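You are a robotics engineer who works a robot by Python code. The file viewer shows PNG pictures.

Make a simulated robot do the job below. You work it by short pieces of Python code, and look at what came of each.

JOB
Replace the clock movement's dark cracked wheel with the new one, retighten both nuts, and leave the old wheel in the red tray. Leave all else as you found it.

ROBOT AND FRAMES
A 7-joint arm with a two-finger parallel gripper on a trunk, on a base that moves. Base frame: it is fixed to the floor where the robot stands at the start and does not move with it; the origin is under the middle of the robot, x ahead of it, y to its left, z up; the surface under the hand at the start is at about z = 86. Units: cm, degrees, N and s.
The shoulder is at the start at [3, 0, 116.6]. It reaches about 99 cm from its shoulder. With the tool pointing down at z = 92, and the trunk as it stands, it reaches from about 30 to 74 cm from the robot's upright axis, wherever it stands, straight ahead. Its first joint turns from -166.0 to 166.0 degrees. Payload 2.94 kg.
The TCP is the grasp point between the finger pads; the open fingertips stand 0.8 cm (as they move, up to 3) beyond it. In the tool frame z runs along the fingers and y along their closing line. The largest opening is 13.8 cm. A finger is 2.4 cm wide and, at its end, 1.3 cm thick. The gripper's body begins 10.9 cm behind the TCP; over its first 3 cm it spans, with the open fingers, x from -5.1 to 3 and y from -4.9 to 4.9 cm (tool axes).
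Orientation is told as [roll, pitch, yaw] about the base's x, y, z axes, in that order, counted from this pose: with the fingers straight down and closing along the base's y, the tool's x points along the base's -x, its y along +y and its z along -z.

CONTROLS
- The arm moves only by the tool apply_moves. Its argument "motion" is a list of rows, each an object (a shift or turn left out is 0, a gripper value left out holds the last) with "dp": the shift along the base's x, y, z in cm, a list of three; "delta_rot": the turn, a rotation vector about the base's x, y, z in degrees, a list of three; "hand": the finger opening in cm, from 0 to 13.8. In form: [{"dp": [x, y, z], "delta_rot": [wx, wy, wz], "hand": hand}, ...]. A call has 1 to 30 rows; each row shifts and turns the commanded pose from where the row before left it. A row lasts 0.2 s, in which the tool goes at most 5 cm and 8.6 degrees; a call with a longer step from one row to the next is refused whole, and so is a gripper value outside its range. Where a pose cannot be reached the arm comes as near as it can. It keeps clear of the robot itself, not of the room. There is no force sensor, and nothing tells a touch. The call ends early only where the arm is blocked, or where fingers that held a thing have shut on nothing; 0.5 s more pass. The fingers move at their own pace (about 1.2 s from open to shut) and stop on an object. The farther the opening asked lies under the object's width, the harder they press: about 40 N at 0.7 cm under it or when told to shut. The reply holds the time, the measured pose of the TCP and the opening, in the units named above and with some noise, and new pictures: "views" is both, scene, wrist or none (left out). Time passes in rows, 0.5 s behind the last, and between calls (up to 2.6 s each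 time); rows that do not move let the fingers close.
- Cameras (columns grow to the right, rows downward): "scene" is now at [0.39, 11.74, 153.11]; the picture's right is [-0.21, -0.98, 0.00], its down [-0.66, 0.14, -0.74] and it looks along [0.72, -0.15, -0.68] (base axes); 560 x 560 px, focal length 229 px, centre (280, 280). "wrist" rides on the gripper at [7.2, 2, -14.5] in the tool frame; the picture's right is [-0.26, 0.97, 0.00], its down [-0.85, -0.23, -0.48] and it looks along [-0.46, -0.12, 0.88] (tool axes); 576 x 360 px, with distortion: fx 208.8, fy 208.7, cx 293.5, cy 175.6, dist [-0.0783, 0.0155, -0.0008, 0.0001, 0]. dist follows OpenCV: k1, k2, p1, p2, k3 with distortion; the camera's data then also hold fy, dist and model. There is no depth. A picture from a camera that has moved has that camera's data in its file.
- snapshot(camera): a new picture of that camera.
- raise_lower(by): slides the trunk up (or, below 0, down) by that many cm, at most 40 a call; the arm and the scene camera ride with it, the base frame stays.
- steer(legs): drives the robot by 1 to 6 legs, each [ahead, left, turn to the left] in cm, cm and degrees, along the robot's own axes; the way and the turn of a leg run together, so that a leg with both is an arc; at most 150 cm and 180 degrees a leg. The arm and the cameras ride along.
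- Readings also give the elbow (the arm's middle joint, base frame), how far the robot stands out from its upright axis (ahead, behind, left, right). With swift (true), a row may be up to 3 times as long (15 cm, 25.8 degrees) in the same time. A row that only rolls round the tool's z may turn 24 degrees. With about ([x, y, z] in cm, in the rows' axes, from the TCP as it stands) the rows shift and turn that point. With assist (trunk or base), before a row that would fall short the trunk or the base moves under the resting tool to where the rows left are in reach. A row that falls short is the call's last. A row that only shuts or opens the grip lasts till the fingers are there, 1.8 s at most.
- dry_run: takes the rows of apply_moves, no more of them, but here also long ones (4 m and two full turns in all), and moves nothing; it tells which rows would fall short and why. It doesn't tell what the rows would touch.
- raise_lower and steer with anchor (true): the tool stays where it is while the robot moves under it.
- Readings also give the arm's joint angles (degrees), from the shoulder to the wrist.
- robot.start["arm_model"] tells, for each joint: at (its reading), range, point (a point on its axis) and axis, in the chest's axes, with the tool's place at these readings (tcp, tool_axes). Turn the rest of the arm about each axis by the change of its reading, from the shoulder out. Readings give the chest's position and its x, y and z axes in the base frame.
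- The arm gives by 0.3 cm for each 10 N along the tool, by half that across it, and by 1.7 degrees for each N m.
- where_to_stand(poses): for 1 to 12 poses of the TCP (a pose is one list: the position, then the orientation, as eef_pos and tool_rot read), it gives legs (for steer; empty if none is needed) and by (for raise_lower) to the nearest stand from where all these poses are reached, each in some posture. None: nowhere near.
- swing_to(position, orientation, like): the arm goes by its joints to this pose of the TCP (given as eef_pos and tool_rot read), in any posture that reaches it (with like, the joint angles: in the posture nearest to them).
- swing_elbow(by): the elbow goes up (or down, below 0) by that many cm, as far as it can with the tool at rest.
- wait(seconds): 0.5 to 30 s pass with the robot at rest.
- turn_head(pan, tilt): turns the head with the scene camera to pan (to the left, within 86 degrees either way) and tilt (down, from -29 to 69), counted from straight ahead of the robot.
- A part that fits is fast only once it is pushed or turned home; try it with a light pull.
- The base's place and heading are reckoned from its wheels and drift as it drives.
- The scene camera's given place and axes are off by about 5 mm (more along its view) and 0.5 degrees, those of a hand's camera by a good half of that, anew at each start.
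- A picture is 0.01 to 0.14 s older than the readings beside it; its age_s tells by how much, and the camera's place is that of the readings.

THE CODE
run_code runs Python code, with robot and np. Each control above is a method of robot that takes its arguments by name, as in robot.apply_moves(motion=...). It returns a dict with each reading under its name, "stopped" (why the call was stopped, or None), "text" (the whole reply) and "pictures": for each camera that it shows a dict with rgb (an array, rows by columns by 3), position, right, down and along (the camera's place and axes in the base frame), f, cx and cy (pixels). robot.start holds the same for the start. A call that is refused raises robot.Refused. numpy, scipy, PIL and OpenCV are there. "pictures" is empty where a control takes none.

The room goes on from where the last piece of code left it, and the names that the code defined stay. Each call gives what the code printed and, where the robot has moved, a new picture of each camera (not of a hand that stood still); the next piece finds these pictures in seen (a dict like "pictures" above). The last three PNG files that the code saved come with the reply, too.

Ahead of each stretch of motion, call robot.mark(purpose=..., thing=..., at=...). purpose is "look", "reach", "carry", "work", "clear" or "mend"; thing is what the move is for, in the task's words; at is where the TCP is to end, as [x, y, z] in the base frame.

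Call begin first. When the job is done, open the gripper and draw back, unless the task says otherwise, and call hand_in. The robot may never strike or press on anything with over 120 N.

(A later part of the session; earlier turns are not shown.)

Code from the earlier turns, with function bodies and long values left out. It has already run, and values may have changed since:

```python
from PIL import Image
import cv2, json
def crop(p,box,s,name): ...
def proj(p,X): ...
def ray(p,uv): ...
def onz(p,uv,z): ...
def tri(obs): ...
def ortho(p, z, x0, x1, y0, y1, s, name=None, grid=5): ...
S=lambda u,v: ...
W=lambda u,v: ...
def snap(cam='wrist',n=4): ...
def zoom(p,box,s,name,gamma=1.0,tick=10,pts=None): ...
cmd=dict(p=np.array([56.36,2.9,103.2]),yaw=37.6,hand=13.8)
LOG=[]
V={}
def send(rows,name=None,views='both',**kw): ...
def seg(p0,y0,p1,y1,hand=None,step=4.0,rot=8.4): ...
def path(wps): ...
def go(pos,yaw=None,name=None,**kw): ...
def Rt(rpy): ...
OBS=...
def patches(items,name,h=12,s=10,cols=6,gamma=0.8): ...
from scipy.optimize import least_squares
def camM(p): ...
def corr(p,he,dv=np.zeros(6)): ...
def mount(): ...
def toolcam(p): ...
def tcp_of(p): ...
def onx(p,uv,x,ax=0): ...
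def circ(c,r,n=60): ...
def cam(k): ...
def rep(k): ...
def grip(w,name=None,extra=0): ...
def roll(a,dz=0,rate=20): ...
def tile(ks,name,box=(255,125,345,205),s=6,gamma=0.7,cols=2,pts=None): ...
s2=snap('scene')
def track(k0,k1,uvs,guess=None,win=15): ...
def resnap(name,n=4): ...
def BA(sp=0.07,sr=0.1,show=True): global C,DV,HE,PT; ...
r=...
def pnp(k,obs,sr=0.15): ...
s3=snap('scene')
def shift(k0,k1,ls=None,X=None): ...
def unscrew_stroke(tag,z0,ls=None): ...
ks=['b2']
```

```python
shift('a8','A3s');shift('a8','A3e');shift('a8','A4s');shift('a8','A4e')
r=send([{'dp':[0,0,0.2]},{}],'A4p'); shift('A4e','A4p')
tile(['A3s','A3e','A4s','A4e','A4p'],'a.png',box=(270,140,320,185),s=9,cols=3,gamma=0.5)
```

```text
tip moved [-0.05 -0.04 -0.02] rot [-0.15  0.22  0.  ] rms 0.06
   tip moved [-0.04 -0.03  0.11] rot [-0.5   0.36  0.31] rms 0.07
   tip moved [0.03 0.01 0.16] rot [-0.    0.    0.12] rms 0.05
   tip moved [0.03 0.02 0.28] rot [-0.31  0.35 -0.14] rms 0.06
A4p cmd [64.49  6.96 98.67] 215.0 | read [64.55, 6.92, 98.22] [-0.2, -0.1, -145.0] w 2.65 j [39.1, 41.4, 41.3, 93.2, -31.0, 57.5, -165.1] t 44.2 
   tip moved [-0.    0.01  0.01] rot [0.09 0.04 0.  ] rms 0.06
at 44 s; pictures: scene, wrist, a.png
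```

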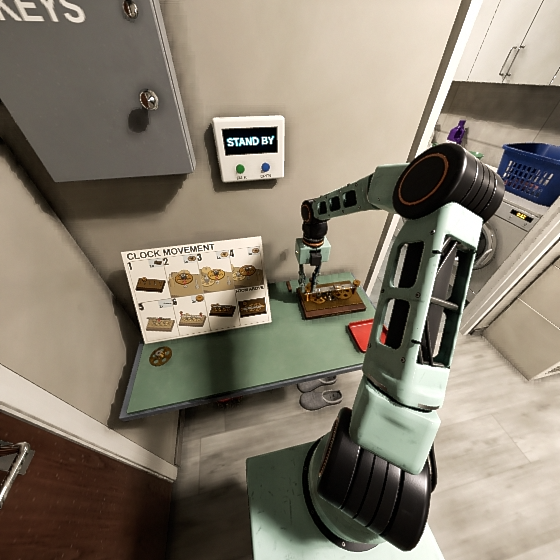

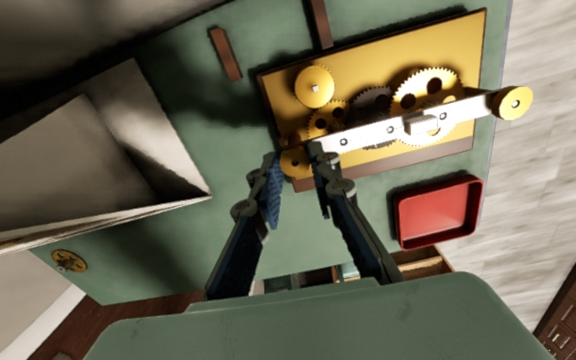

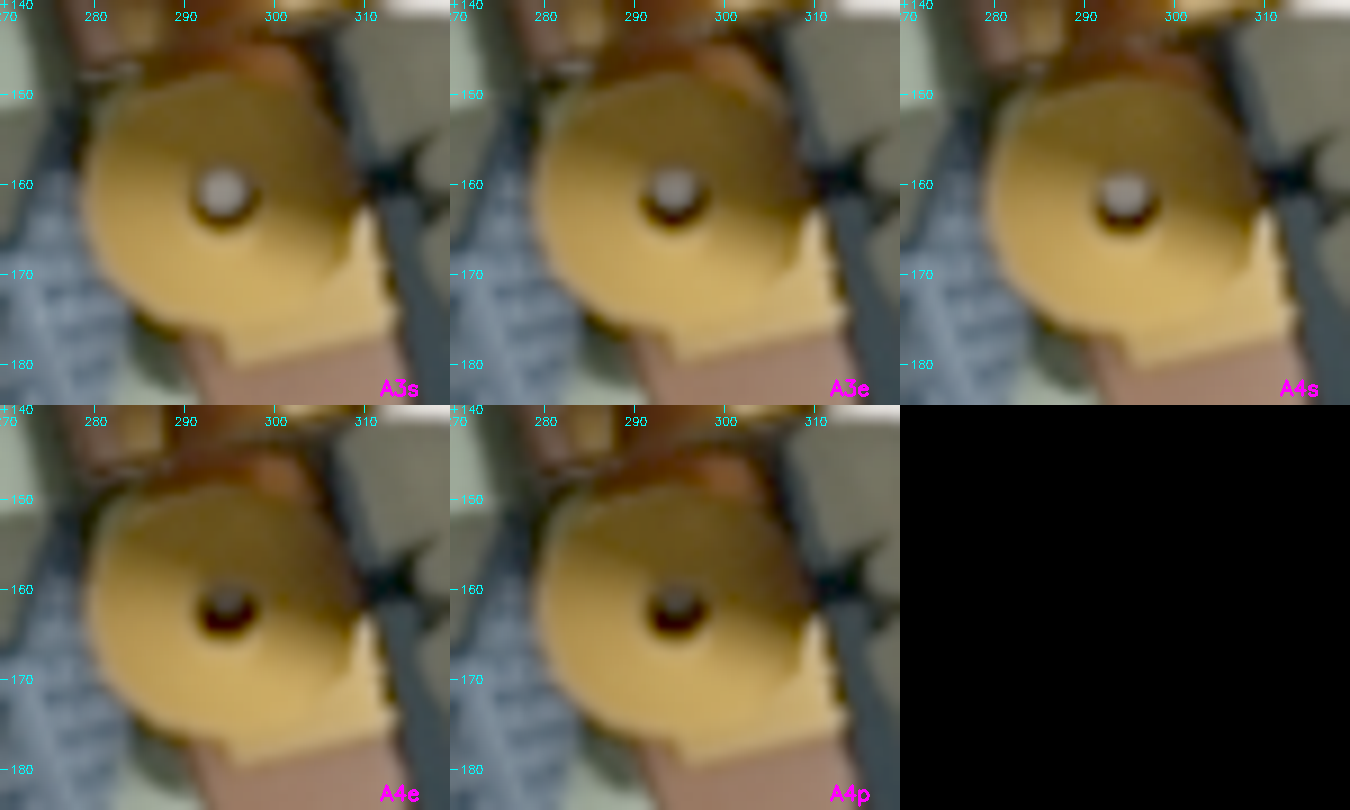

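```python
def unscrew_stroke(tag,z0,ls=None):
    r=send([{'dp':[0,0,float(z0-cmd['p'][2])],'hand':3.7},{}]+roll(-360,rate=24)+[{},{'hand':1.9}],tag+'s')
    if r['stopped'] or not 2.4<r['width']<2.9: return None
    r=send(roll(272,0.12,24)+roll(88,0.3,24),tag+'e')
    if r['stopped']: return None
    return shift(tag+'s',tag+'e',ls)
ks=[]
for i in (5,6):
    d=unscrew_stroke('A%d'%i,98.17+0.1*(i-4)); ks+=['A%ds'%i,'A%de'%i]
    if d is None or d[2]>0.22: break
tile([k for k in ks if k in V],'a.png',box=(270,140,320,185),s=9,cols=2,gamma=0.5)
```

```text
A5s cmd [64.49  6.96 98.27] -145.0 | read [64.48, 6.89, 98.22] [-0.2, 0.0, -145.1] w 2.65 j [-17.4, 40.8, -39.8, 93.5, 30.1, 56.8, 150.4] t 49.1 
A5e cmd [64.49  6.96 98.69] 215.0 | read [64.47, 6.95, 98.62] [0.1, 0.0, -144.8] w 2.65 j [39.2, 41.1, 41.6, 93.2, -31.2, 57.8, -164.9] t 53.0 
   tip moved [0.06 0.01 0.4 ] rot [-0.2  -0.09  0.17] rms 0.07
at 53 s; pictures: scene, wrist, a.png
```

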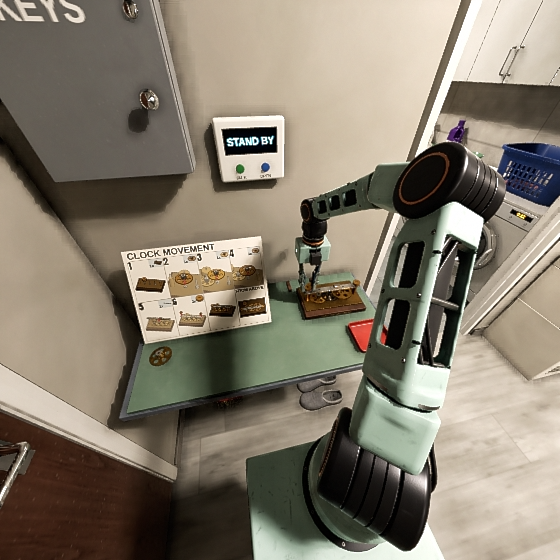

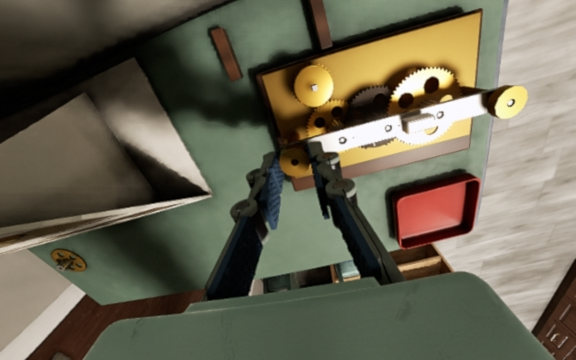

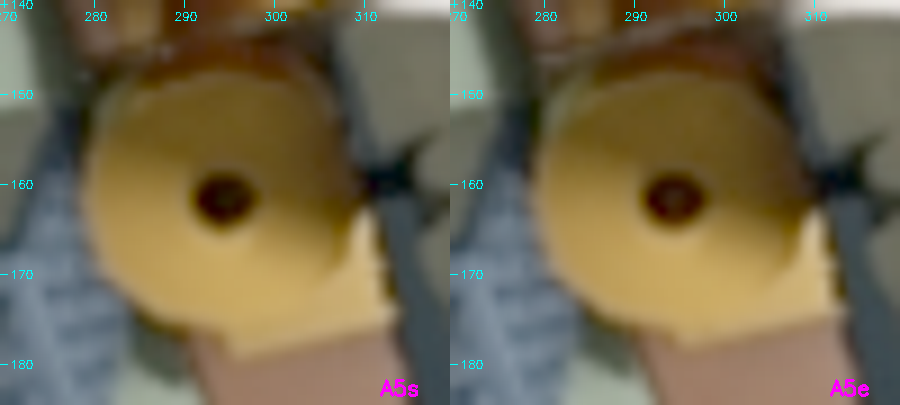

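```python
it=[]
for lab,X in [('tBR',onz(C['w1'],(203,257),87)),('shBR',onz(C['a3'],(451,47),87)),('shFL',onz(C['w1'],(309,136),87)),('tFR',onz(C['w1'],(70,51),87)),('shBL',onz(C['a2'],(334,61),87))]:
    print(lab,X)
    for k in ['w1','a1','a2','a3','a6','a7','a8']:
        uv=proj(C[k],X)
        if 5<uv[0]<570 and 5<uv[1]<275: it.append((k,lab,tuple(np.round(uv,1))))
patches(it,'a.png',cols=6,h=14,s=8,gamma=0.6)
Image.fromarray(np.vstack([V['a7']['rgb'],V['a6']['rgb']])).resize((1152,1440),Image.BICUBIC).save('b.png')
```

```text
tBR [91.47 -4.19 87.  ]
shBR [83.08 -4.62 87.  ]
shFL [57.64  5.89 87.  ]
tFR [ 58.79 -28.96  87.  ]
shBL [69.66 14.18 87.  ]
at 53 s; pictures: a.png, b.png
```

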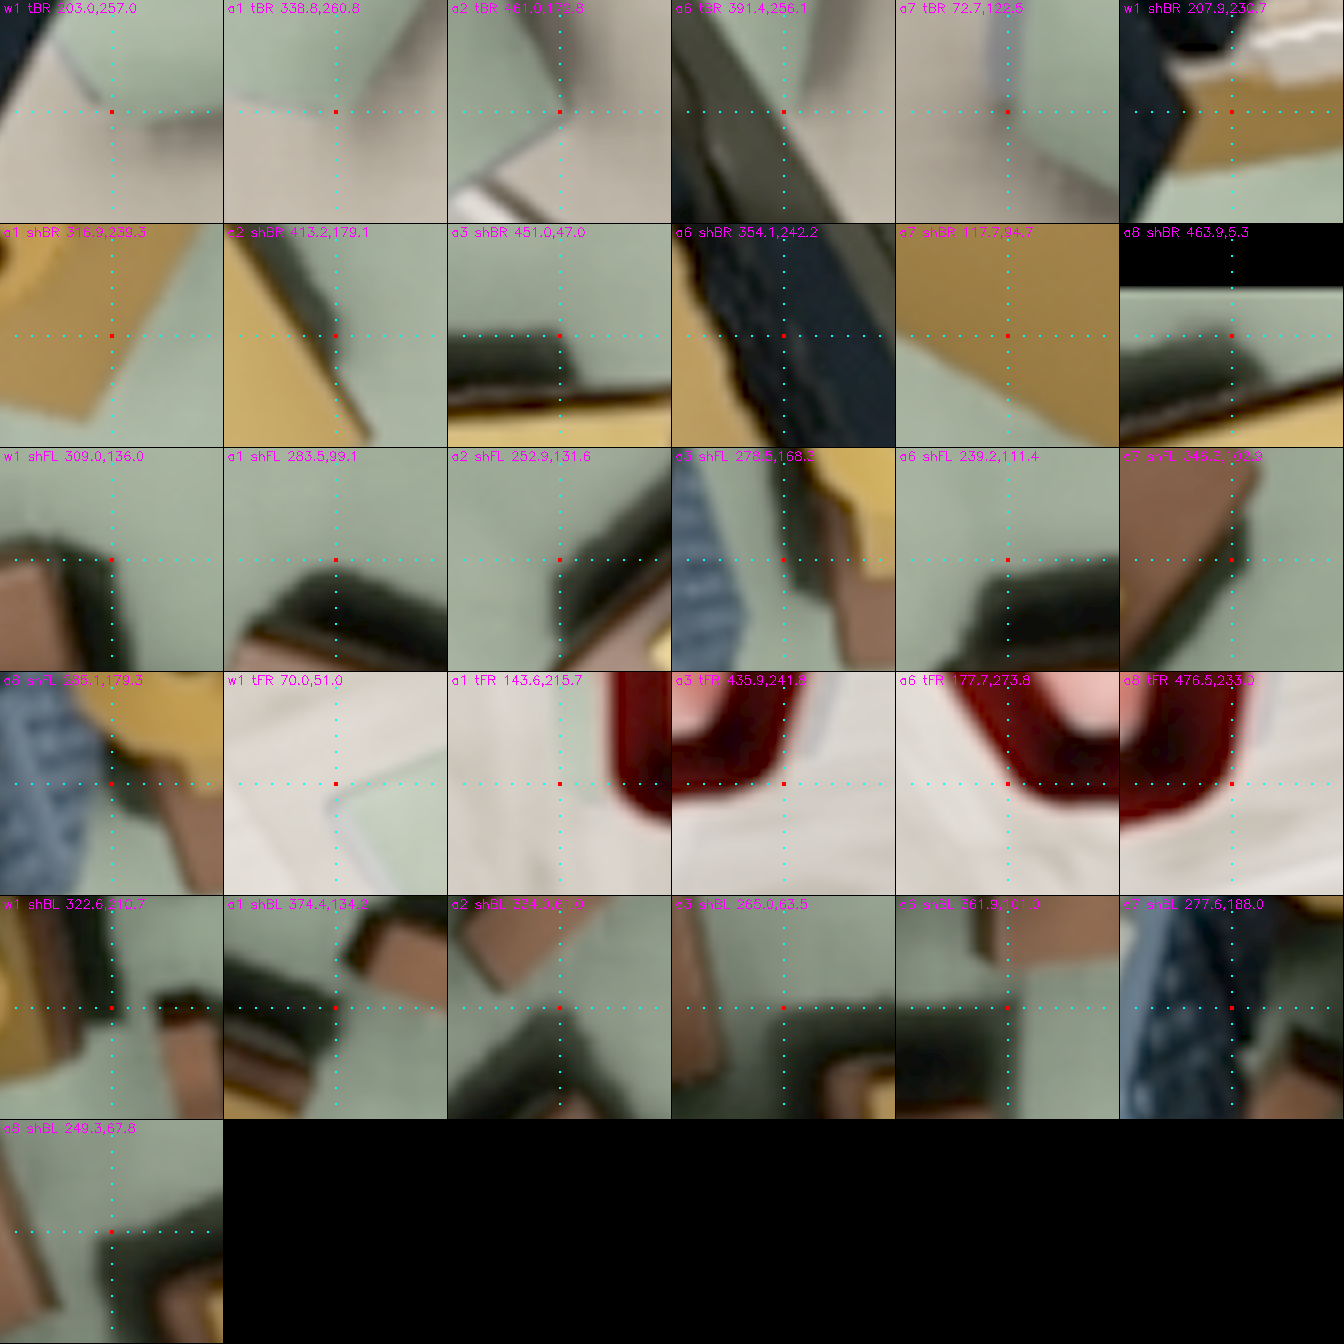

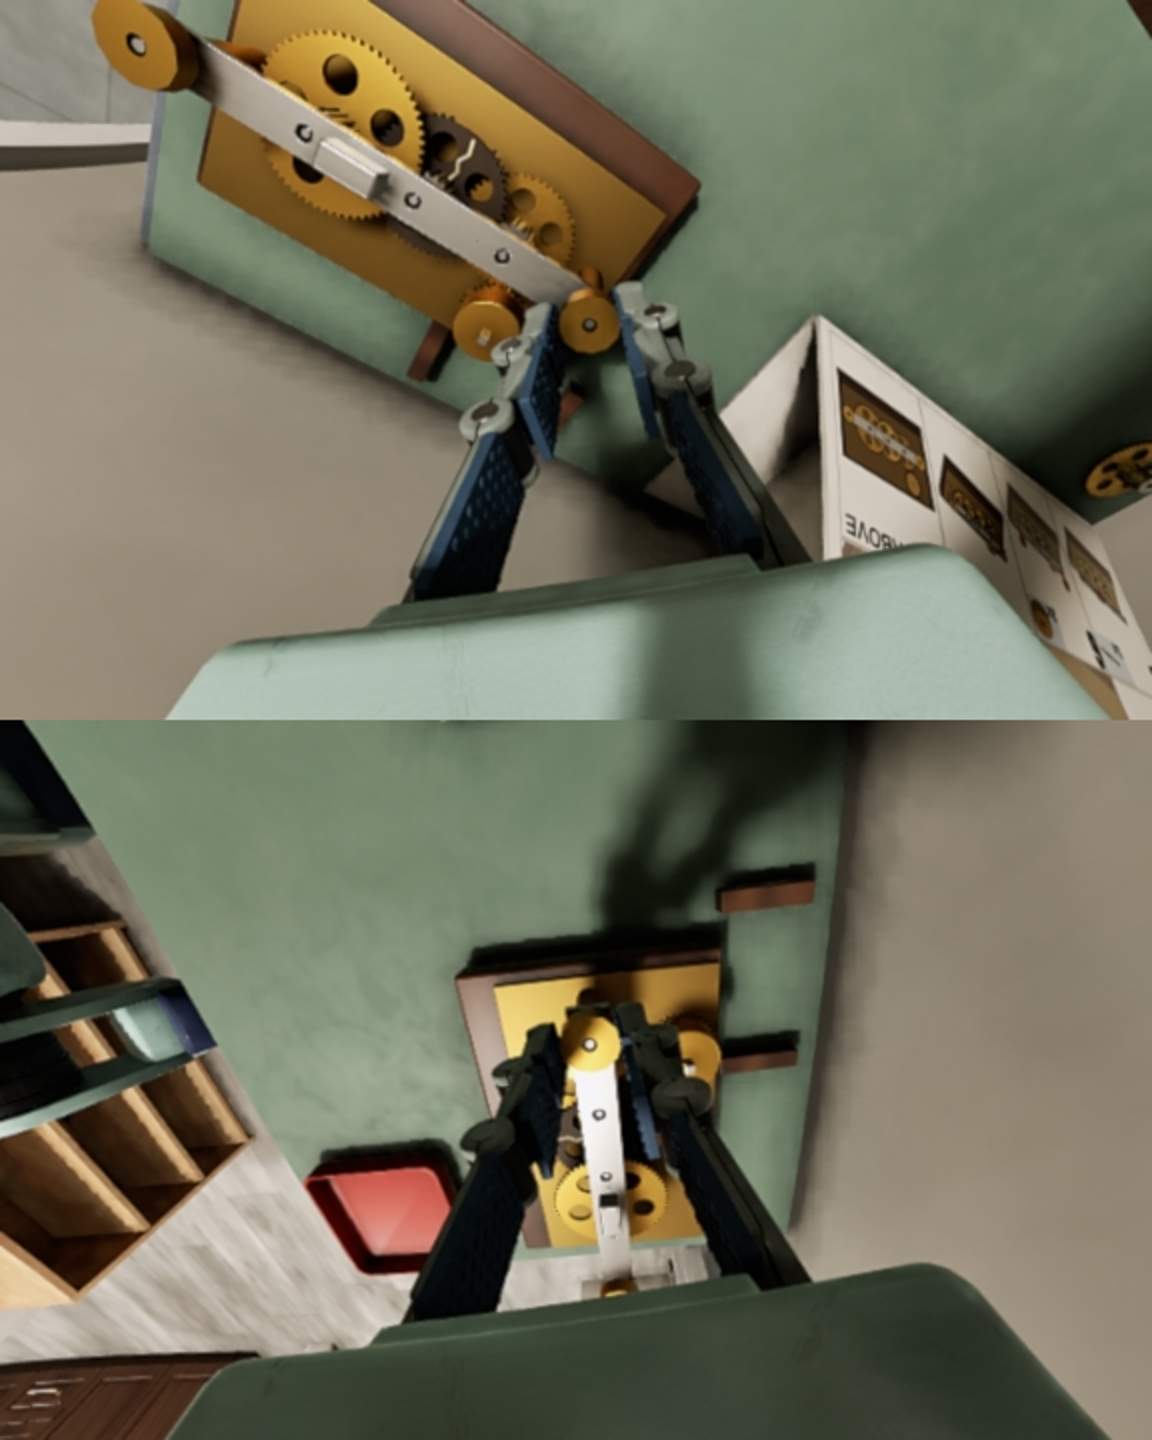

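```python
print(tri([(C['w1'],(309,136)),(C['a1'],(282,100.2)),(C['a2'],(252.3,133.5)),(C['a3'],(279.8,172)),(C['a6'],(236.5,113.7)),(C['a8'],(295.8,182))]))
print(tri([(C['w1'],(323.5,212.3)),(C['a1'],(375.3,134.8)),(C['a2'],(334,60.7)),(C['a3'],(263.7,65)),(C['a6'],(363.3,101.3)),(C['a8'],(247.7,69))]))
print(tri([(C['w1'],(204,258.5)),(C['a1'],(339.8,261.7)),(C['a2'],(462.5,173.5)),(C['a7'],(74.5,126))]))
print(tri([(C['a2'],(192,70)),(C['a3'],(208,174)),(C['w1'],(383.5,124.5)),(C['a7'],(408,157.5))]))
from scipy.ndimage import gaussian_filter
for ka,kb in [('a6','a7'),('w1','a3'),('a7','a3'),('a1','a8'),('w1','a2')]:
    out=[]
    for z in np.arange(85.5,89,0.25):
        ims=[]
        for k in (ka,kb):
            g=np.log(ortho(C[k],z,42,54,-8,8,8,grid=0)[...,1].astype(float)+5); o=ortho(C[k],z,42,54,-8,8,grid=0).astype(float)
            m=((o[...,1]>o[...,0]*1.03)&(o[...,1]>85)).astype(float); m=(gaussian_filter(m,4)>0.98)*1.
            h=(gaussian_filter(g*m,1.5)/(gaussian_filter(m,1.5)+1e-6)-gaussian_filter(g*m,5)/(gaussian_filter(m,5)+1e-6))*m
            ims.append((np.clip(h,-.02,.02),m))
        m=ims[0][1]*ims[1][1]; a,b=ims[0][0]*m,ims[1][0]*m
        out.append((a*b).sum()/np.sqrt((a*a).sum()*(b*b).sum()+1e-12))
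    print(ka,kb,85.5+0.25*np.argmax(out),np.array(out))
```

```text
(array([57.6 ,  5.45, 87.42]), [array([-2.3, -0.4]), array([-1.4,  1. ]), array([0.3, 1.8]), array([ 0.9, -1. ]), array([0.2, 1.5]), array([-7.9, -0. ])])
(array([69.52, 14.19, 87.66]), [array([-0.1,  0.1]), array([0.3, 0. ]), array([-0.1,  0.2]), array([ 0. , -0.5]), array([-0.6, -0.1]), array([0. , 0.2])])
(array([90.91, -3.77, 87.77]), [array([0.1, 0.3]), array([ 0.1, -0.2]), array([-0.9, -0.5]), array([-1.7, -0.4])])
(array([51.56, 15.05, 87.82]), [array([ 1. , -0.6]), array([-0.2,  0.7]), array([ 0., -0.]), array([ 0.1, -0.3])])
Traceback (most recent call last):
  File "code23", line 12, in <module>
    g=np.log(ortho(C[k],z,42,54,-8,8,8,grid=0)[...,1].astype(float)+5); o=ortho(C[k],z,42,54,-8,8,grid=0).astype(float)
                                                                          ~~~~~^^^^^^^^^^^^^^^^^^^^^^^^^^
TypeError: ortho() missing 1 required positional argument: 's'
at 53 s; pictures: none, as the robot has not moved
```

```python
def matz(pairs,box=(42,54,-8,8),zs=np.arange(86.5,89,0.2)):
  for ca,cb in pairs:
    out=[]
    for z in zs:
        ims=[]
        for c in (ca,cb):
            o=ortho(c,z,*box,8,grid=0).astype(float); g=np.log(o[...,1]+5)
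            m=((o[...,1]>o[...,0]*1.03)&(o[...,1]>70)).astype(float); m=(gaussian_filter(m,4)>0.98)*1.
            h=(gaussian_filter(g*m,1.5)/(gaussian_filter(m,1.5)+1e-6)-gaussian_filter(g*m,5)/(gaussian_filter(m,5)+1e-6))*m
            ims.append((np.clip(h,-.02,.02),m))
        m=ims[0][1]*ims[1][1]; a,b=ims[0][0]*m,ims[1][0]*m
        out.append((a*b).sum()/np.sqrt((a*a).sum()*(b*b).sum()+1e-12))
    print(round(zs[np.argmax(out)],2),np.array(out))
matz([(C[a],C[b]) for a,b in [('a6','a7'),('w1','a3'),('a7','a3'),('a1','a8'),('w1','a2'),('a1','a7')]])
UV=np.array([[0.6,-0.8],[0.8,0.6]])
def uv2xy(u,v): return np.array([u,v])@UV
for l in ['nA','nB','cFL','cFR','gBL']: print(l,UV@PT[l][:2])
print('card',UV@[51.56,15.05],UV@[25.9,48.5],'top',UV@[63.5,24.1],'wheel',UV@[25.2,40.6],'cab',UV@[53.6,36.1],'base',UV@[15,-19.15])
print('front edge',[UV@onz(C['w1'],q,87.7)[:2] for q in [(70,52),(192,0)]],[UV@onz(C['a3'],q,87.7)[:2] for q in [(72,269),(200,265),(360,254)]])
print('tray',[UV@onz(C['w1'],q,89.5)[:2] for q in [(83,67),(161,37),(201,121),(129,145)]])
T=toolcam(V['A5e']); print(onx(T,(294.4,161.6),1.8,2),proj(T,[0,0,1.8]))
```

```text
86.5 [ 0.11  0.09  0.09  0.06  0.04  0.02 -0.   -0.02 -0.04 -0.03 -0.02  0.
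  0.02]
87.5 [ 0.02  0.11  0.24  0.38  0.49  0.55  0.51  0.4   0.24  0.1   0.02 -0.02
 -0.03]
87.5 [0.15 0.26 0.36 0.43 0.47 0.51 0.5  0.49 0.45 0.39 0.32 0.27 0.24]
87.5 [ 0.01  0.05  0.09  0.13  0.16  0.17  0.16  0.14  0.08 -0.03 -0.04 -0.05
 -0.06]
87.5 [0.1  0.21 0.35 0.5  0.62 0.68 0.66 0.55 0.4  0.25 0.14 0.06 0.03]
86.5 [ 0.01 -0.01 -0.02 -0.05 -0.07 -0.08 -0.09 -0.1  -0.08 -0.07 -0.06 -0.03
  0.  ]
nA [33.11 55.85]
nB [51.84 55.57]
cFL [31.05 48.56]
cFR [53.7  48.22]
gBL [31.89 63.04]
card [18.9  50.28] [-23.26  49.82] top [18.82 65.26] wheel [-17.36  44.52] cab [ 3.28 64.54] base [24.32  0.51]
front edge [array([57.87, 29.97]), array([39.5 , 29.68])] [array([-21.99,  30.07]), array([ 9.97, 29.6 ]), array([42.94, 29.32])]
tray [array([55.71, 32.43]), array([44.06, 32.49]), array([43.68, 43.01]), array([55.97, 43.33])]
[ 0.1 -0.   1.8] [294.7  162.59]
at 53 s; pictures: none, as the robot has not moved
```

```python
ZT=87.6
spotA=uv2xy(31,42.5); spotB=uv2xy(37,42.5)
robot.mark(purpose="carry",thing="first nut",at=[*map(float,spotA),90.7])
r=send(path([([64.49,6.96,99.7],None,dict(step=0.5)),([64.49,6.96,100.8],None)]),'A6')
if not r['stopped'] and r['eef_pos'][2]>100.4 and r['width']>2.4:
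    r=send(path([([*uv2xy(32.6,52),100.6],165),([*uv2xy(31.3,44.5),96],70),([*spotA,92.0],37)]),'A7')
    zoom(V['A7'],(200,100,400,280),6,'b.png',0.7)
zoom(cam('A6'),(245,105,375,205),9,'a.png',0.6,pts=[(PT['nA'],(255,0,0))])
```

```text
A6 cmd [ 64.49   6.96 100.8 ] 215.0 | read [64.41, 6.84, 100.8] [0.1, 0.1, -144.8] w 1.81 j [40.0, 39.3, 42.7, 92.6, -29.8, 60.0, -165.9] t 54.2 STOPPED clock: 54.2
eef_pos: [64.41, 6.84, 100.8]
tool_rot: [0.1, 0.1, -144.8]
width: 1.81
joint angles: [40.0, 39.3, 42.7, 92.6, -29.8, 60.0, -165.9]
elbow: [42.32, -15.91, 143.15]
joints allow a turn about the tool's z of: [360.0, -30.0]
trunk travel left (down, up): [-38.6, 6.8]
robot x, y, heading: [15.24, -19.13, 37.6]
stands out: [64.6, 28.3, 28.3, 28.3]
chest position: [15.04, -19.25, 116.63]
chest axes: [[0.7913, 0.6114, 0.0001], [-0.6114, 0.7913, 0.0], [-0.0001, 0.0, 1.0]]
head pan, tilt: [-11.9, 42.6]
stopped in row 4: the held thing left the tool; the commanded pose is now the measured one
at 54 s; pictures: scene, wrist, a.png
```

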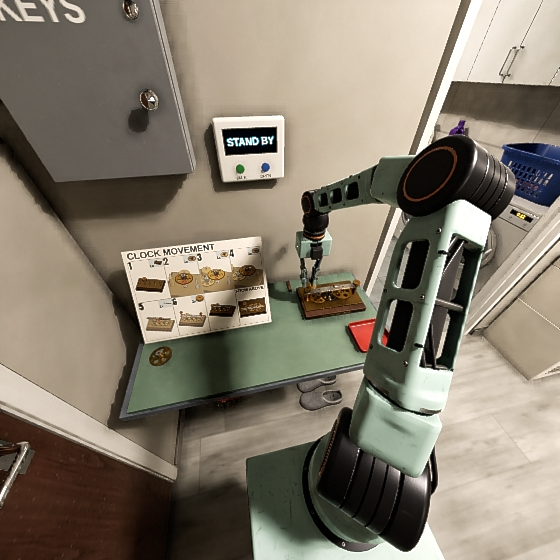

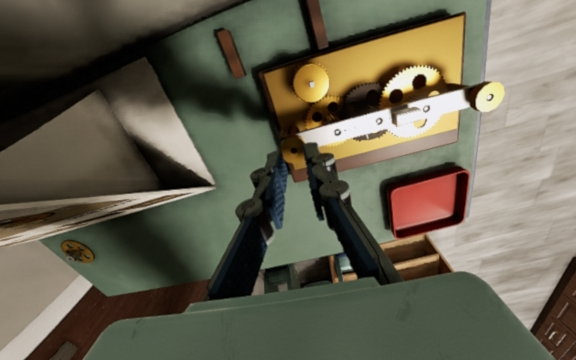

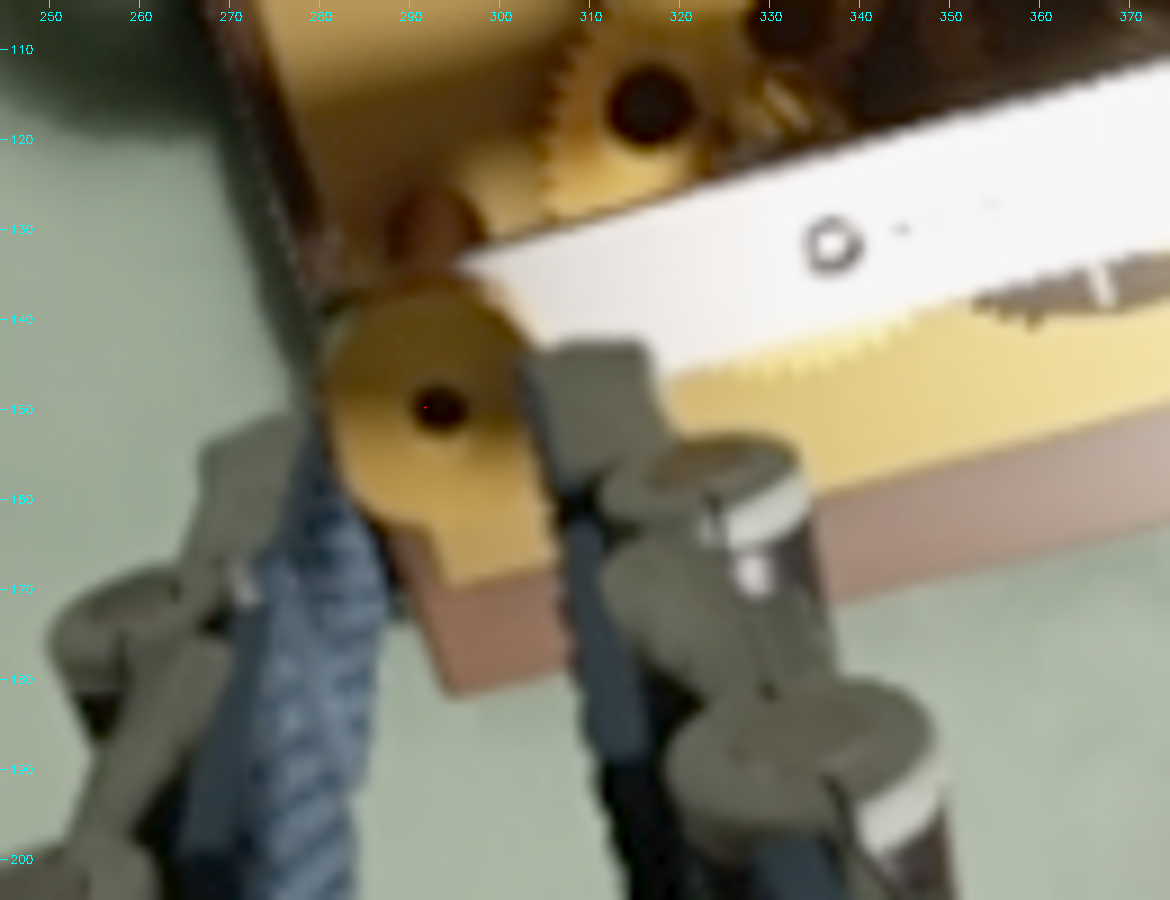

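```python
cmd['p']=np.array([64.43,6.88,100.8])
def warp_to(ca,cb,X,h=8):
    # patch of view ca as it would be seen in view cb around X (horizontal plane)
    uv=proj(cb,X); g=np.arange(-h,h+1)
    P=np.array([[onz(cb,(uv[0]+a,uv[1]+b),X[2]) for a in (-h,h)] for b in (-h,h)]).reshape(4,3)
    H=cv2.getPerspectiveTransform(np.float32([[0,0],[2*h,0],[0,2*h],[2*h,2*h]]),proj(ca,P).astype(np.float32))
    return cv2.warpPerspective(ca['rgb'],H,(2*h+1,2*h+1),flags=cv2.INTER_CUBIC|cv2.WARP_INVERSE_MAP),uv
def match(ca,cb,X,h=6,m=4):
    t,uv=warp_to(ca,cb,X,h); g=np.arange(-(h+m)*8,(h+m)*8+1)/8
    A,B=np.meshgrid(uv[0]+g,uv[1]+g); im=cv2.remap(cb['rgb'],A.astype(np.float32),B.astype(np.float32),cv2.INTER_CUBIC)
    g=np.arange(0,2*h*8+1)/8; A,B=np.meshgrid(g,g); t=cv2.remap(t,A.astype(np.float32),B.astype(np.float32),cv2.INTER_CUBIC,borderMode=cv2.BORDER_REPLICATE)
    s=cv2.matchTemplate(im,t,cv2.TM_CCOEFF_NORMED); _,mx,_,l=cv2.minMaxLoc(s)
    return uv+np.array(l)/8-m,mx
def locate(k,ref,ls,thr=0.8,show=False):
    c=cam(k); obs={}
    for l in ls:
        uv=proj(c,PT[l])
        if not(8<uv[0]<568 and 8<uv[1]<300): continue
        uv,q=match(C[ref],c,PT[l])
        if q>thr: obs[l]=uv
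    dv,c2,res=pnp(k,obs); C[k]=c2
    if show: print(k,'dv',dv,dict(zip(obs,res.tolist())))
    return dv,c2,np.abs(res).max(),len(obs)
def axis_z(c,uv,xy):
    s=least_squares(lambda z:proj(c,[xy[0],xy[1],z[0]])-uv,[96.]); return s.x[0],s.fun
def hole(k,uv0):
    # centre of the non-brass blob (hole and stud)
    g=np.arange(-48,49)/8; A,B=np.meshgrid(uv0[0]+g,uv0[1]+g); im=cv2.remap(V[k]['rgb'].astype(np.float32),A.astype(np.float32),B.astype(np.float32),cv2.INTER_CUBIC)
    y=im[...,0]-im[...,2]; pts=[]
    for a in np.linspace(0,2*np.pi,24,endpoint=False):
        rr=np.arange(8,48); pr=y[(48+rr*np.sin(a)).round().astype(int),(48+rr*np.cos(a)).round().astype(int)]
        th=(pr[-4:].mean()+pr.min())/2; i=np.where(pr<th)[0].max(); pts.append(np.array([np.cos(a),np.sin(a)])*rr[i]/8)
    pts=np.array(pts); s=least_squares(lambda x:np.linalg.norm(pts-x[:2],axis=1)-x[2],[0,0,3.5]); return np.array(uv0)+s.x[:2],s.x[2]
LS=['p1','p2','p3','nB','bar','gFL','gBL','gBR','cFL','cFR']
for k in ['a4','a5','a8','b1','b2','A3s','A3e','A4s','A4e','A4p','A5s','A5e','A6']:
    dv,c,res,n=locate(k,'a8',LS); uv,rad=hole(k,(293.3,150) if k=='A6' else (294.4,162))
    z,e=axis_z(c,uv,PT['nA'])
    print(k,n,res,'dv',dv,'tcp',tcp_of(V[k])[0]+dv[:3],'hole',uv,round(rad,2),'nut top %.2f'%z,e)
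tile(['A4p','A5s','A5e','A6'],'a.png',box=(270,128,320,182),s=11,cols=2,gamma=0.5)
```

```text
a4 9 0.3 dv [-0.13  0.01 -0.12  0.02 -0.02  0.05] tcp [64.57  6.93 98.03] hole [293.85 161.89] 3.13 nut top 96.12 [-0.27 -0.  ]
a5 10 0.6 dv [ 0.01 -0.13  0.07 -0.03 -0.04 -0.03] tcp [64.53  6.99 97.96] hole [294.34 162.14] 3.17 nut top 96.11 [0.03 0.  ]
a8 10 0.1 dv [0.03 0.03 0.04 0.01 0.01 0.05] tcp [64.52  6.98 98.04] hole [294.55 161.93] 3.32 nut top 96.16 [-0.2  0. ]
b1 10 0.2 dv [ 0.01 -0.03 -0.03 -0.03 -0.04  0.06] tcp [64.51  6.99 97.98] hole [294.45 162.31] 3.31 nut top 96.17 [-0.11 -0.  ]
b2 10 0.2 dv [-0.04  0.04  0.12 -0.03 -0.01 -0.02] tcp [64.53  7.   98.06] hole [294.51 162.31] 3.38 nut top 96.25 [-0.17  0.  ]
A3s 10 0.2 dv [-0.04 -0.03 -0.01 -0.03 -0.05 -0.08] tcp [64.47  6.94 98.03] hole [294.41 161.81] 3.37 nut top 96.24 [-0.28  0.  ]
A3e 10 0.5 dv [-0.18  0.02  0.04 -0.   -0.01 -0.05] tcp [64.49  6.96 98.13] hole [294.41 161.94] 3.27 nut top 96.35 [-0.22  0.  ]
A4s 10 0.4 dv [ 0.04  0.09  0.05 -0.05 -0.07 -0.02] tcp [64.53  7.01 98.22] hole [294.54 162.41] 3.31 nut top 96.36 [-0.05  0.  ]
A4e 10 0.8 dv [ 0.08  0.03 -0.17 -0.   -0.11 -0.09] tcp [64.53  7.   98.33] hole [294.56 162.49] 3.15 nut top 96.48 [-0.09  0.  ]
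A4p 10 0.8 dv [ 0.09  0.03 -0.16  0.01 -0.09 -0.05] tcp [64.54  7.   98.33] hole [294.53 162.54] 3.13 nut top 96.49 [-0.09  0.  ]
A5s 9 0.7 dv [ 0.03 -0.02  0.06 -0.04 -0.11 -0.07] tcp [64.44  6.95 98.23] hole [294.33 161.86] 3.15 nut top 96.48 [-0.14  0.  ]
A5e 10 1.0 dv [-0.    0.01  0.02 -0.05 -0.13 -0.14] tcp [64.5   6.97 98.64] hole [294.36 161.87] 3.2 nut top 96.75 [-0.23  0.  ]
A6 10 0.7 dv [-0.12  0.08  0.03  0.01 -0.02 -0.08] tcp [ 64.43   6.83 100.76] hole [293.32 150.17] 2.87 nut top 96.49 [-0.26 -0.  ]
at 54 s; pictures: a.png
```

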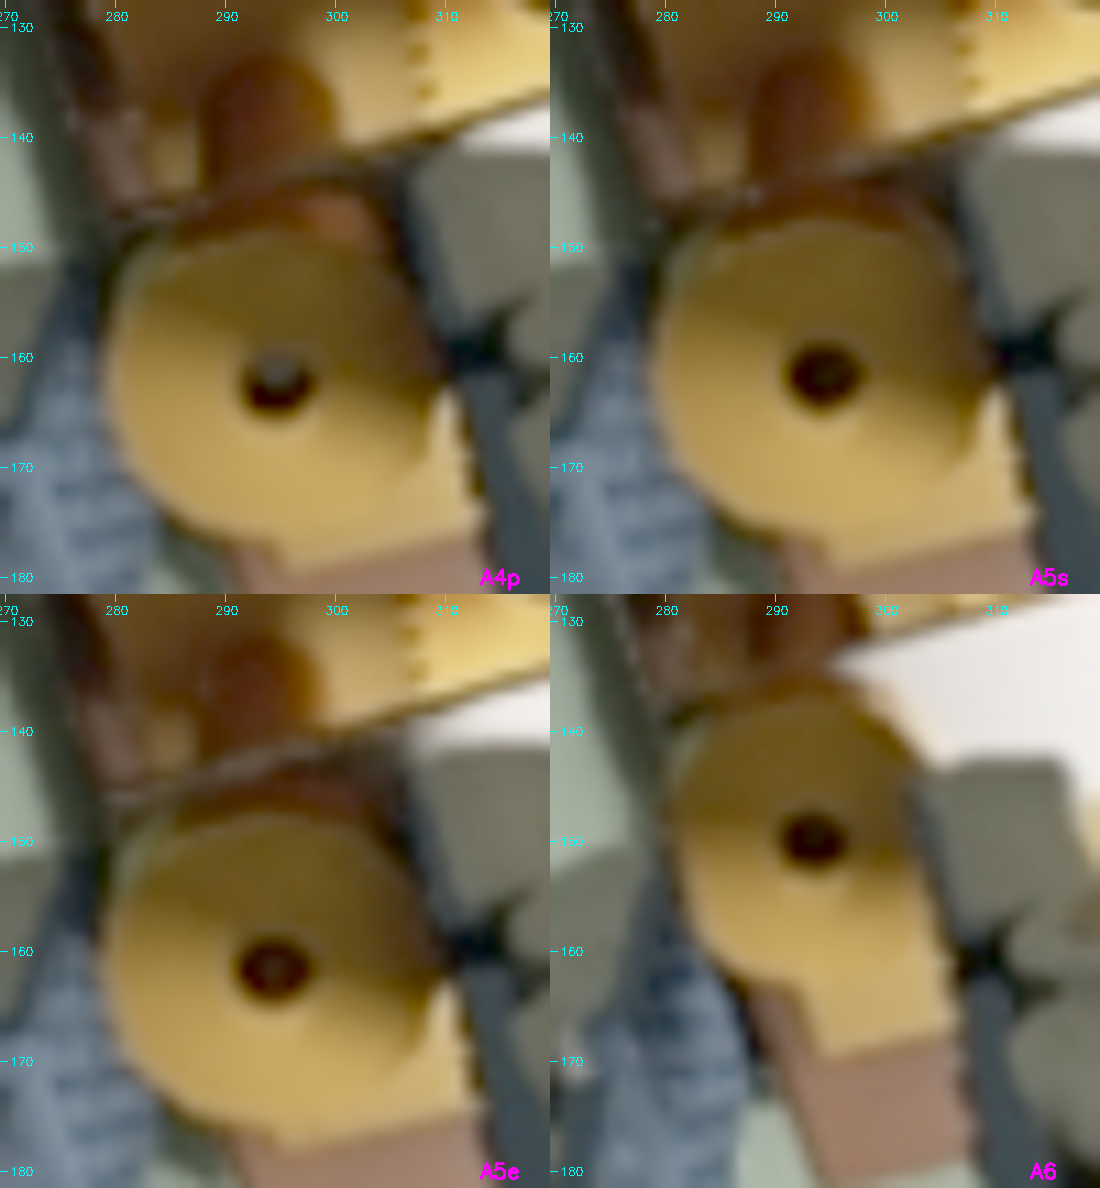

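```python
for e in LOG: print(e['name'],e['r']['chest position'],e['r']['robot x, y, heading'],e['r']['trunk travel left (down, up)'],e['r']['chest axes'][2])
resnap('A6b'); dv,c,res,n=locate('A6b','a8',LS,show=True); print(tcp_of(V['A6b'])[0]+dv[:3]); uv,rad=hole('A6b',(293.3,150)); print(uv,axis_z(c,uv,PT['nA']))
# has the clock moved on the table?
for lab,X in [('card',np.array([51.56,15.05,87.82])),('rest',onz(C['a8'],(237,80),88.6)),('rest',onz(C['a8'],(215,30),88.6)),('tray',onz(C['a8'],(402,198),89.5)),('tray',onz(C['a8'],(404,250),89.5))]:
    uv,q=match(C['a8'],c,X); print(lab,uv-proj(c,X),q)
s4=snap('scene'); zoom(s4,(290,265,340,310),18,'a.png',0.7)
zoom(V['A6b'],(273,128,313,168),20,'b.png',0.45)
```

```text
a1 [15.01, -19.17, 116.63] [15.24, -19.13, 37.6] [-38.6, 6.7] [-0.0002, -0.0001, 1.0]
a2 [15.01, -19.17, 116.63] [15.24, -19.13, 37.6] [-38.6, 6.7] [-0.0002, -0.0001, 1.0]
a3 [15.03, -19.15, 116.63] [15.24, -19.13, 37.6] [-38.6, 6.7] [0.0, 0.0001, 1.0]
a4 [15.03, -19.16, 116.63] [15.24, -19.13, 37.6] [-38.6, 6.7] [0.0, 0.0, 1.0]
a5 [15.02, -19.14, 116.63] [15.24, -19.13, 37.6] [-38.6, 6.7] [-0.0001, 0.0002, 1.0]
a6 [15.01, -19.15, 116.63] [15.24, -19.13, 37.6] [-38.6, 6.7] [-0.0002, 0.0001, 1.0]
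a7 [15.02, -19.14, 116.64] [15.24, -19.13, 37.6] [-38.6, 6.7] [-0.0001, 0.0003, 1.0]
a8 [15.04, -19.13, 116.63] [15.24, -19.13, 37.6] [-38.6, 6.7] [0.0001, 0.0004, 1.0]
a9 [15.21, -19.19, 116.55] [15.24, -19.13, 37.6] [-38.6, 6.7] [0.0005, 0.0007, 1.0]
b1 [15.16, -19.23, 116.56] [15.24, -19.13, 37.6] [-38.6, 6.7] [-0.0001, 0.0002, 1.0]
b2 [15.18, -19.2, 116.58] [15.24, -19.13, 37.6] [-38.6, 6.7] [0.0002, 0.0006, 1.0]
A3s [15.16, -19.23, 116.58] [15.24, -19.13, 37.6] [-38.6, 6.7] [-0.0001, 0.0002, 1.0]
A3e [15.2, -19.2, 116.59] [15.24, -19.13, 37.6] [-38.6, 6.7] [0.0004, 0.0006, 1.0]
A4s [15.05, -19.25, 116.67] [15.24, -19.13, 37.6] [-38.6, 6.7] [0.0, 0.0, 1.0]
A4e [15.07, -19.24, 116.67] [15.24, -19.13, 37.6] [-38.6, 6.7] [0.0002, 0.0001, 1.0]
A4p [15.09, -19.2, 116.66] [15.24, -19.13, 37.6] [-38.6, 6.7] [0.0005, 0.0005, 1.0]
A5s [15.05, -19.25, 116.63] [15.24, -19.13, 37.6] [-38.6, 6.7] [0.0, 0.0, 1.0]
A5e [15.05, -19.24, 116.63] [15.24, -19.13, 37.6] [-38.6, 6.7] [0.0, 0.0001, 1.0]
A6 [15.04, -19.25, 116.63] [15.24, -19.13, 37.6] [-38.6, 6.8] [-0.0001, 0.0, 1.0]
A6b dv [-0.12  0.08  0.03  0.01 -0.02 -0.08] {'p1': [-0.0, 0.0], 'p2': [0.0, -0.1], 'p3': [0.0, -0.1], 'nB': [0.1, 0.1], 'bar': [-0.0, 0.1], 'gFL': [-0.1, -0.7], 'gBL': [-0.1, -0.1], 'gBR': [-0.3, 0.1], 'cFL': [-0.2, -0.0], 'cFR': [-0.1, 0.1]}
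[ 64.43   6.83 100.76]
[293.35 150.16] (np.float64(96.49009425568157), array([-0.29, -0.  ]))
card [-0.75 -0.25] 0.9046015739440918
rest [-0.12  0.  ] 0.9523144960403442
rest [-0.25 -0.38] 0.9788733124732971
tray [-0.25 -0.25] 0.9926432371139526
tray [-1.    0.12] 0.6673238277435303
at 54 s; pictures: a.png, b.png
```

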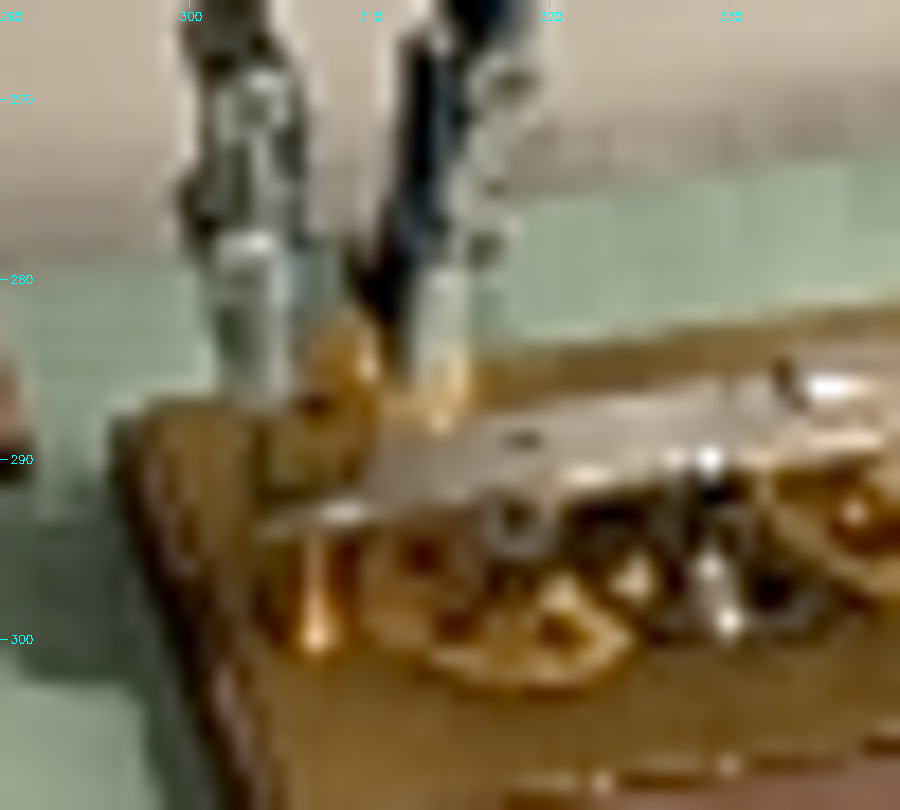

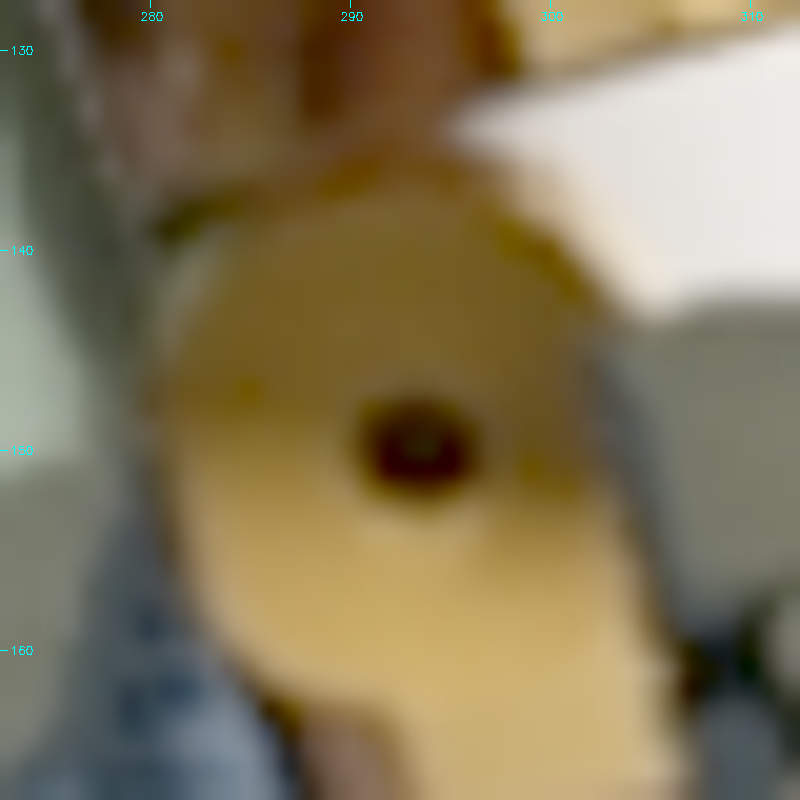

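```python
V.pop('A6b'); C.pop('A6b')
def load(r): return np.round(1e4*np.array(r['chest axes'][2][:2]))
robot.mark(purpose="mend",thing="first nut",at=[64.54,7.02,98.15])
r=send([{'hand':3.9,'delta_rot':[0,0,-20]}]+roll(-136,rate=23)+seg(cmd['p'],59,[64.5,7.0,98.7],35)+[{'dp':[0,0,-0.6]},{}],'A7')
dv,c,res,n=locate('A7','a7',['p1','p2','p3','nB','gFL','cFL'],show=True); t=tcp_of(V['A7'])[0]+dv[:3]; print(t,load(r))
uv,rad=hole('A7',(294.4,163)); print(uv,rad,axis_z(c,uv,PT['nA']),tri([(c,uv),(C['A6'],(293.33,150.16))]))
zoom(V['A7'],(245,115,345,205),11,'a.png',0.6)
```

```text
A7 cmd [64.5  7.  98.1] 35.0 | read [64.57, 6.92, 98.02] [0.2, 0.1, 35.1] w 3.87 j [11.6, 34.9, 1.8, 93.3, -1.1, 51.9, -6.9] t 56.8 
A7 dv [ 0.09  0.03 -0.08 -0.2  -0.1   0.22] {'p2': [0.5, 0.1], 'nB': [-0.2, -0.1], 'gFL': [1.3, 0.0], 'cFL': [-3.1, -0.4]}
[64.55  6.95 97.87] [0. 0.]
[294.35 164.3 ] 3.214366936732723 (np.float64(96.37306681853717), array([ 1.51, -0.03])) (array([64.55,  6.94, 96.43]), [array([ 0.6, -0. ]), array([ 0.5, -0. ])])
at 57 s; pictures: scene, wrist, a.png
```

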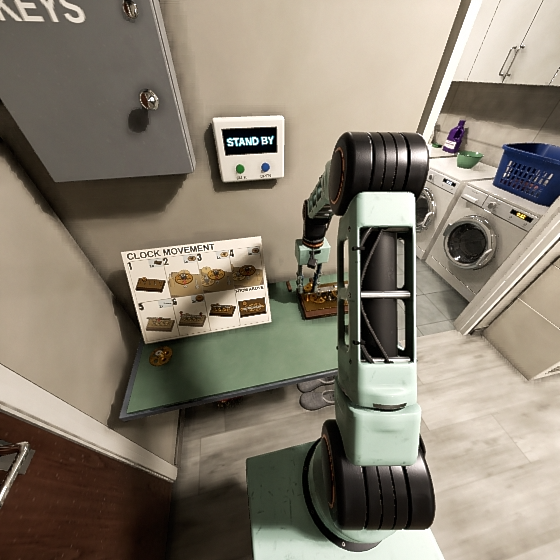

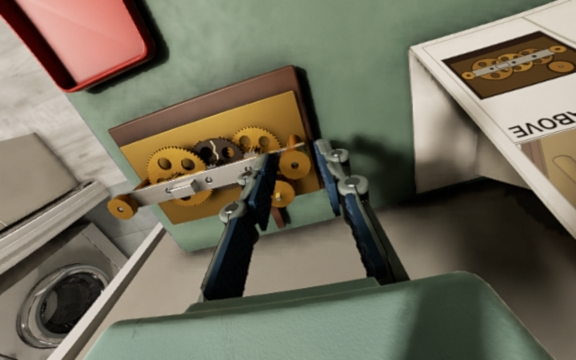

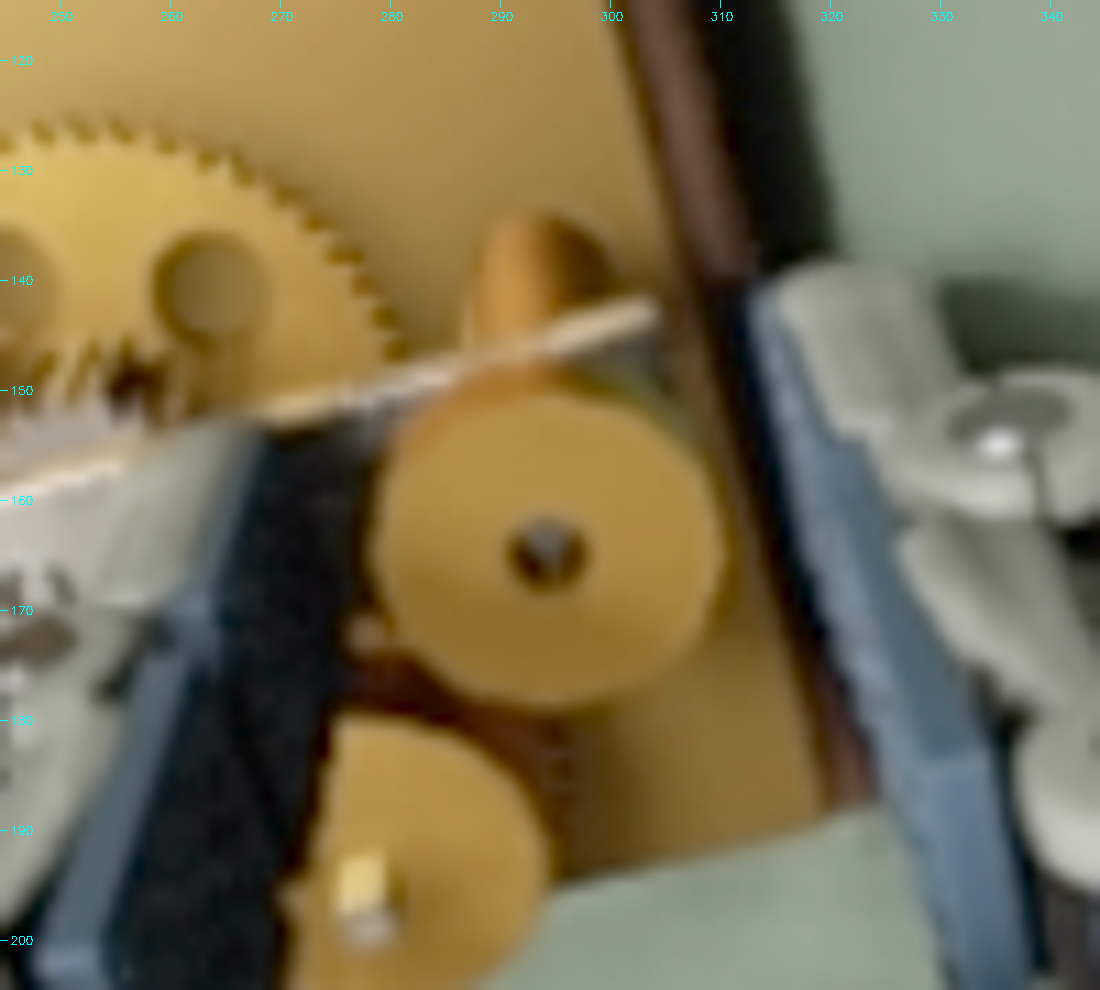

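```python
r=grip(1.8,'A8'); print(load(r),hole('A8',(294.4,164)))
ks=['A8']
for i in range(3):
    k='A9%d'%i; r=send([{'dp':[0,0,0.15],'delta_rot':[0,0,8.4]}]*3,k); ks.append(k)
    d=shift(ks[-2],k,['p3','nB','gFL','cFL','cFR']) if False else None
    lag=cmd['p'][2]-(r['eef_pos'][2]+tcp_of(V[k])[0][2])/2
    print(load(r),hole(k,(294.4,164)),'lag',lag)
    if r['stopped'] or lag>0.25: break
tile(ks,'a.png',box=(265,130,325,190),s=9,cols=2,gamma=0.6)
```

```text
A8 cmd [64.5  7.  98.1] 35.0 | read [64.41, 6.87, 98.01] [0.2, 0.0, 34.9] w 2.6 j [11.7, 34.8, 1.7, 93.5, -1.1, 51.9, -6.9] t 58.0 
[0. 0.] (array([294.55, 165.25]), np.float64(3.015936763400271))
A90 cmd [64.5   7.   98.55] 60.2 | read [64.44, 6.97, 98.4] [0.0, 0.1, 60.1] w 2.68 j [15.6, 34.7, 7.4, 93.1, -5.4, 52.8, -28.7] t 59.1 
[0. 1.] (array([294.59, 164.48]), np.float64(3.0682323192532404)) lag 0.09358295937798289
A91 cmd [64.5  7.  99. ] 85.4 | read [64.49, 6.93, 98.91] [0.0, 0.3, 85.5] w 2.68 j [19.7, 34.7, 13.1, 92.9, -9.5, 53.6, -51.1] t 60.1 
[1. 0.] (array([294.45, 164.28]), np.float64(2.9081214555276924)) lag -0.003899929098906796
A92 cmd [64.5   7.   99.45] 110.6 | read [64.5, 6.92, 99.39] [0.1, 0.2, 110.7] w 2.68 j [23.9, 35.0, 18.9, 92.8, -13.3, 54.6, -73.4] t 61.0 
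[ 1. -2.] (array([294.73, 164.27]), np.float64(3.206941583403611)) lag 0.05231565593534526
at 61 s; pictures: scene, wrist, a.png
```

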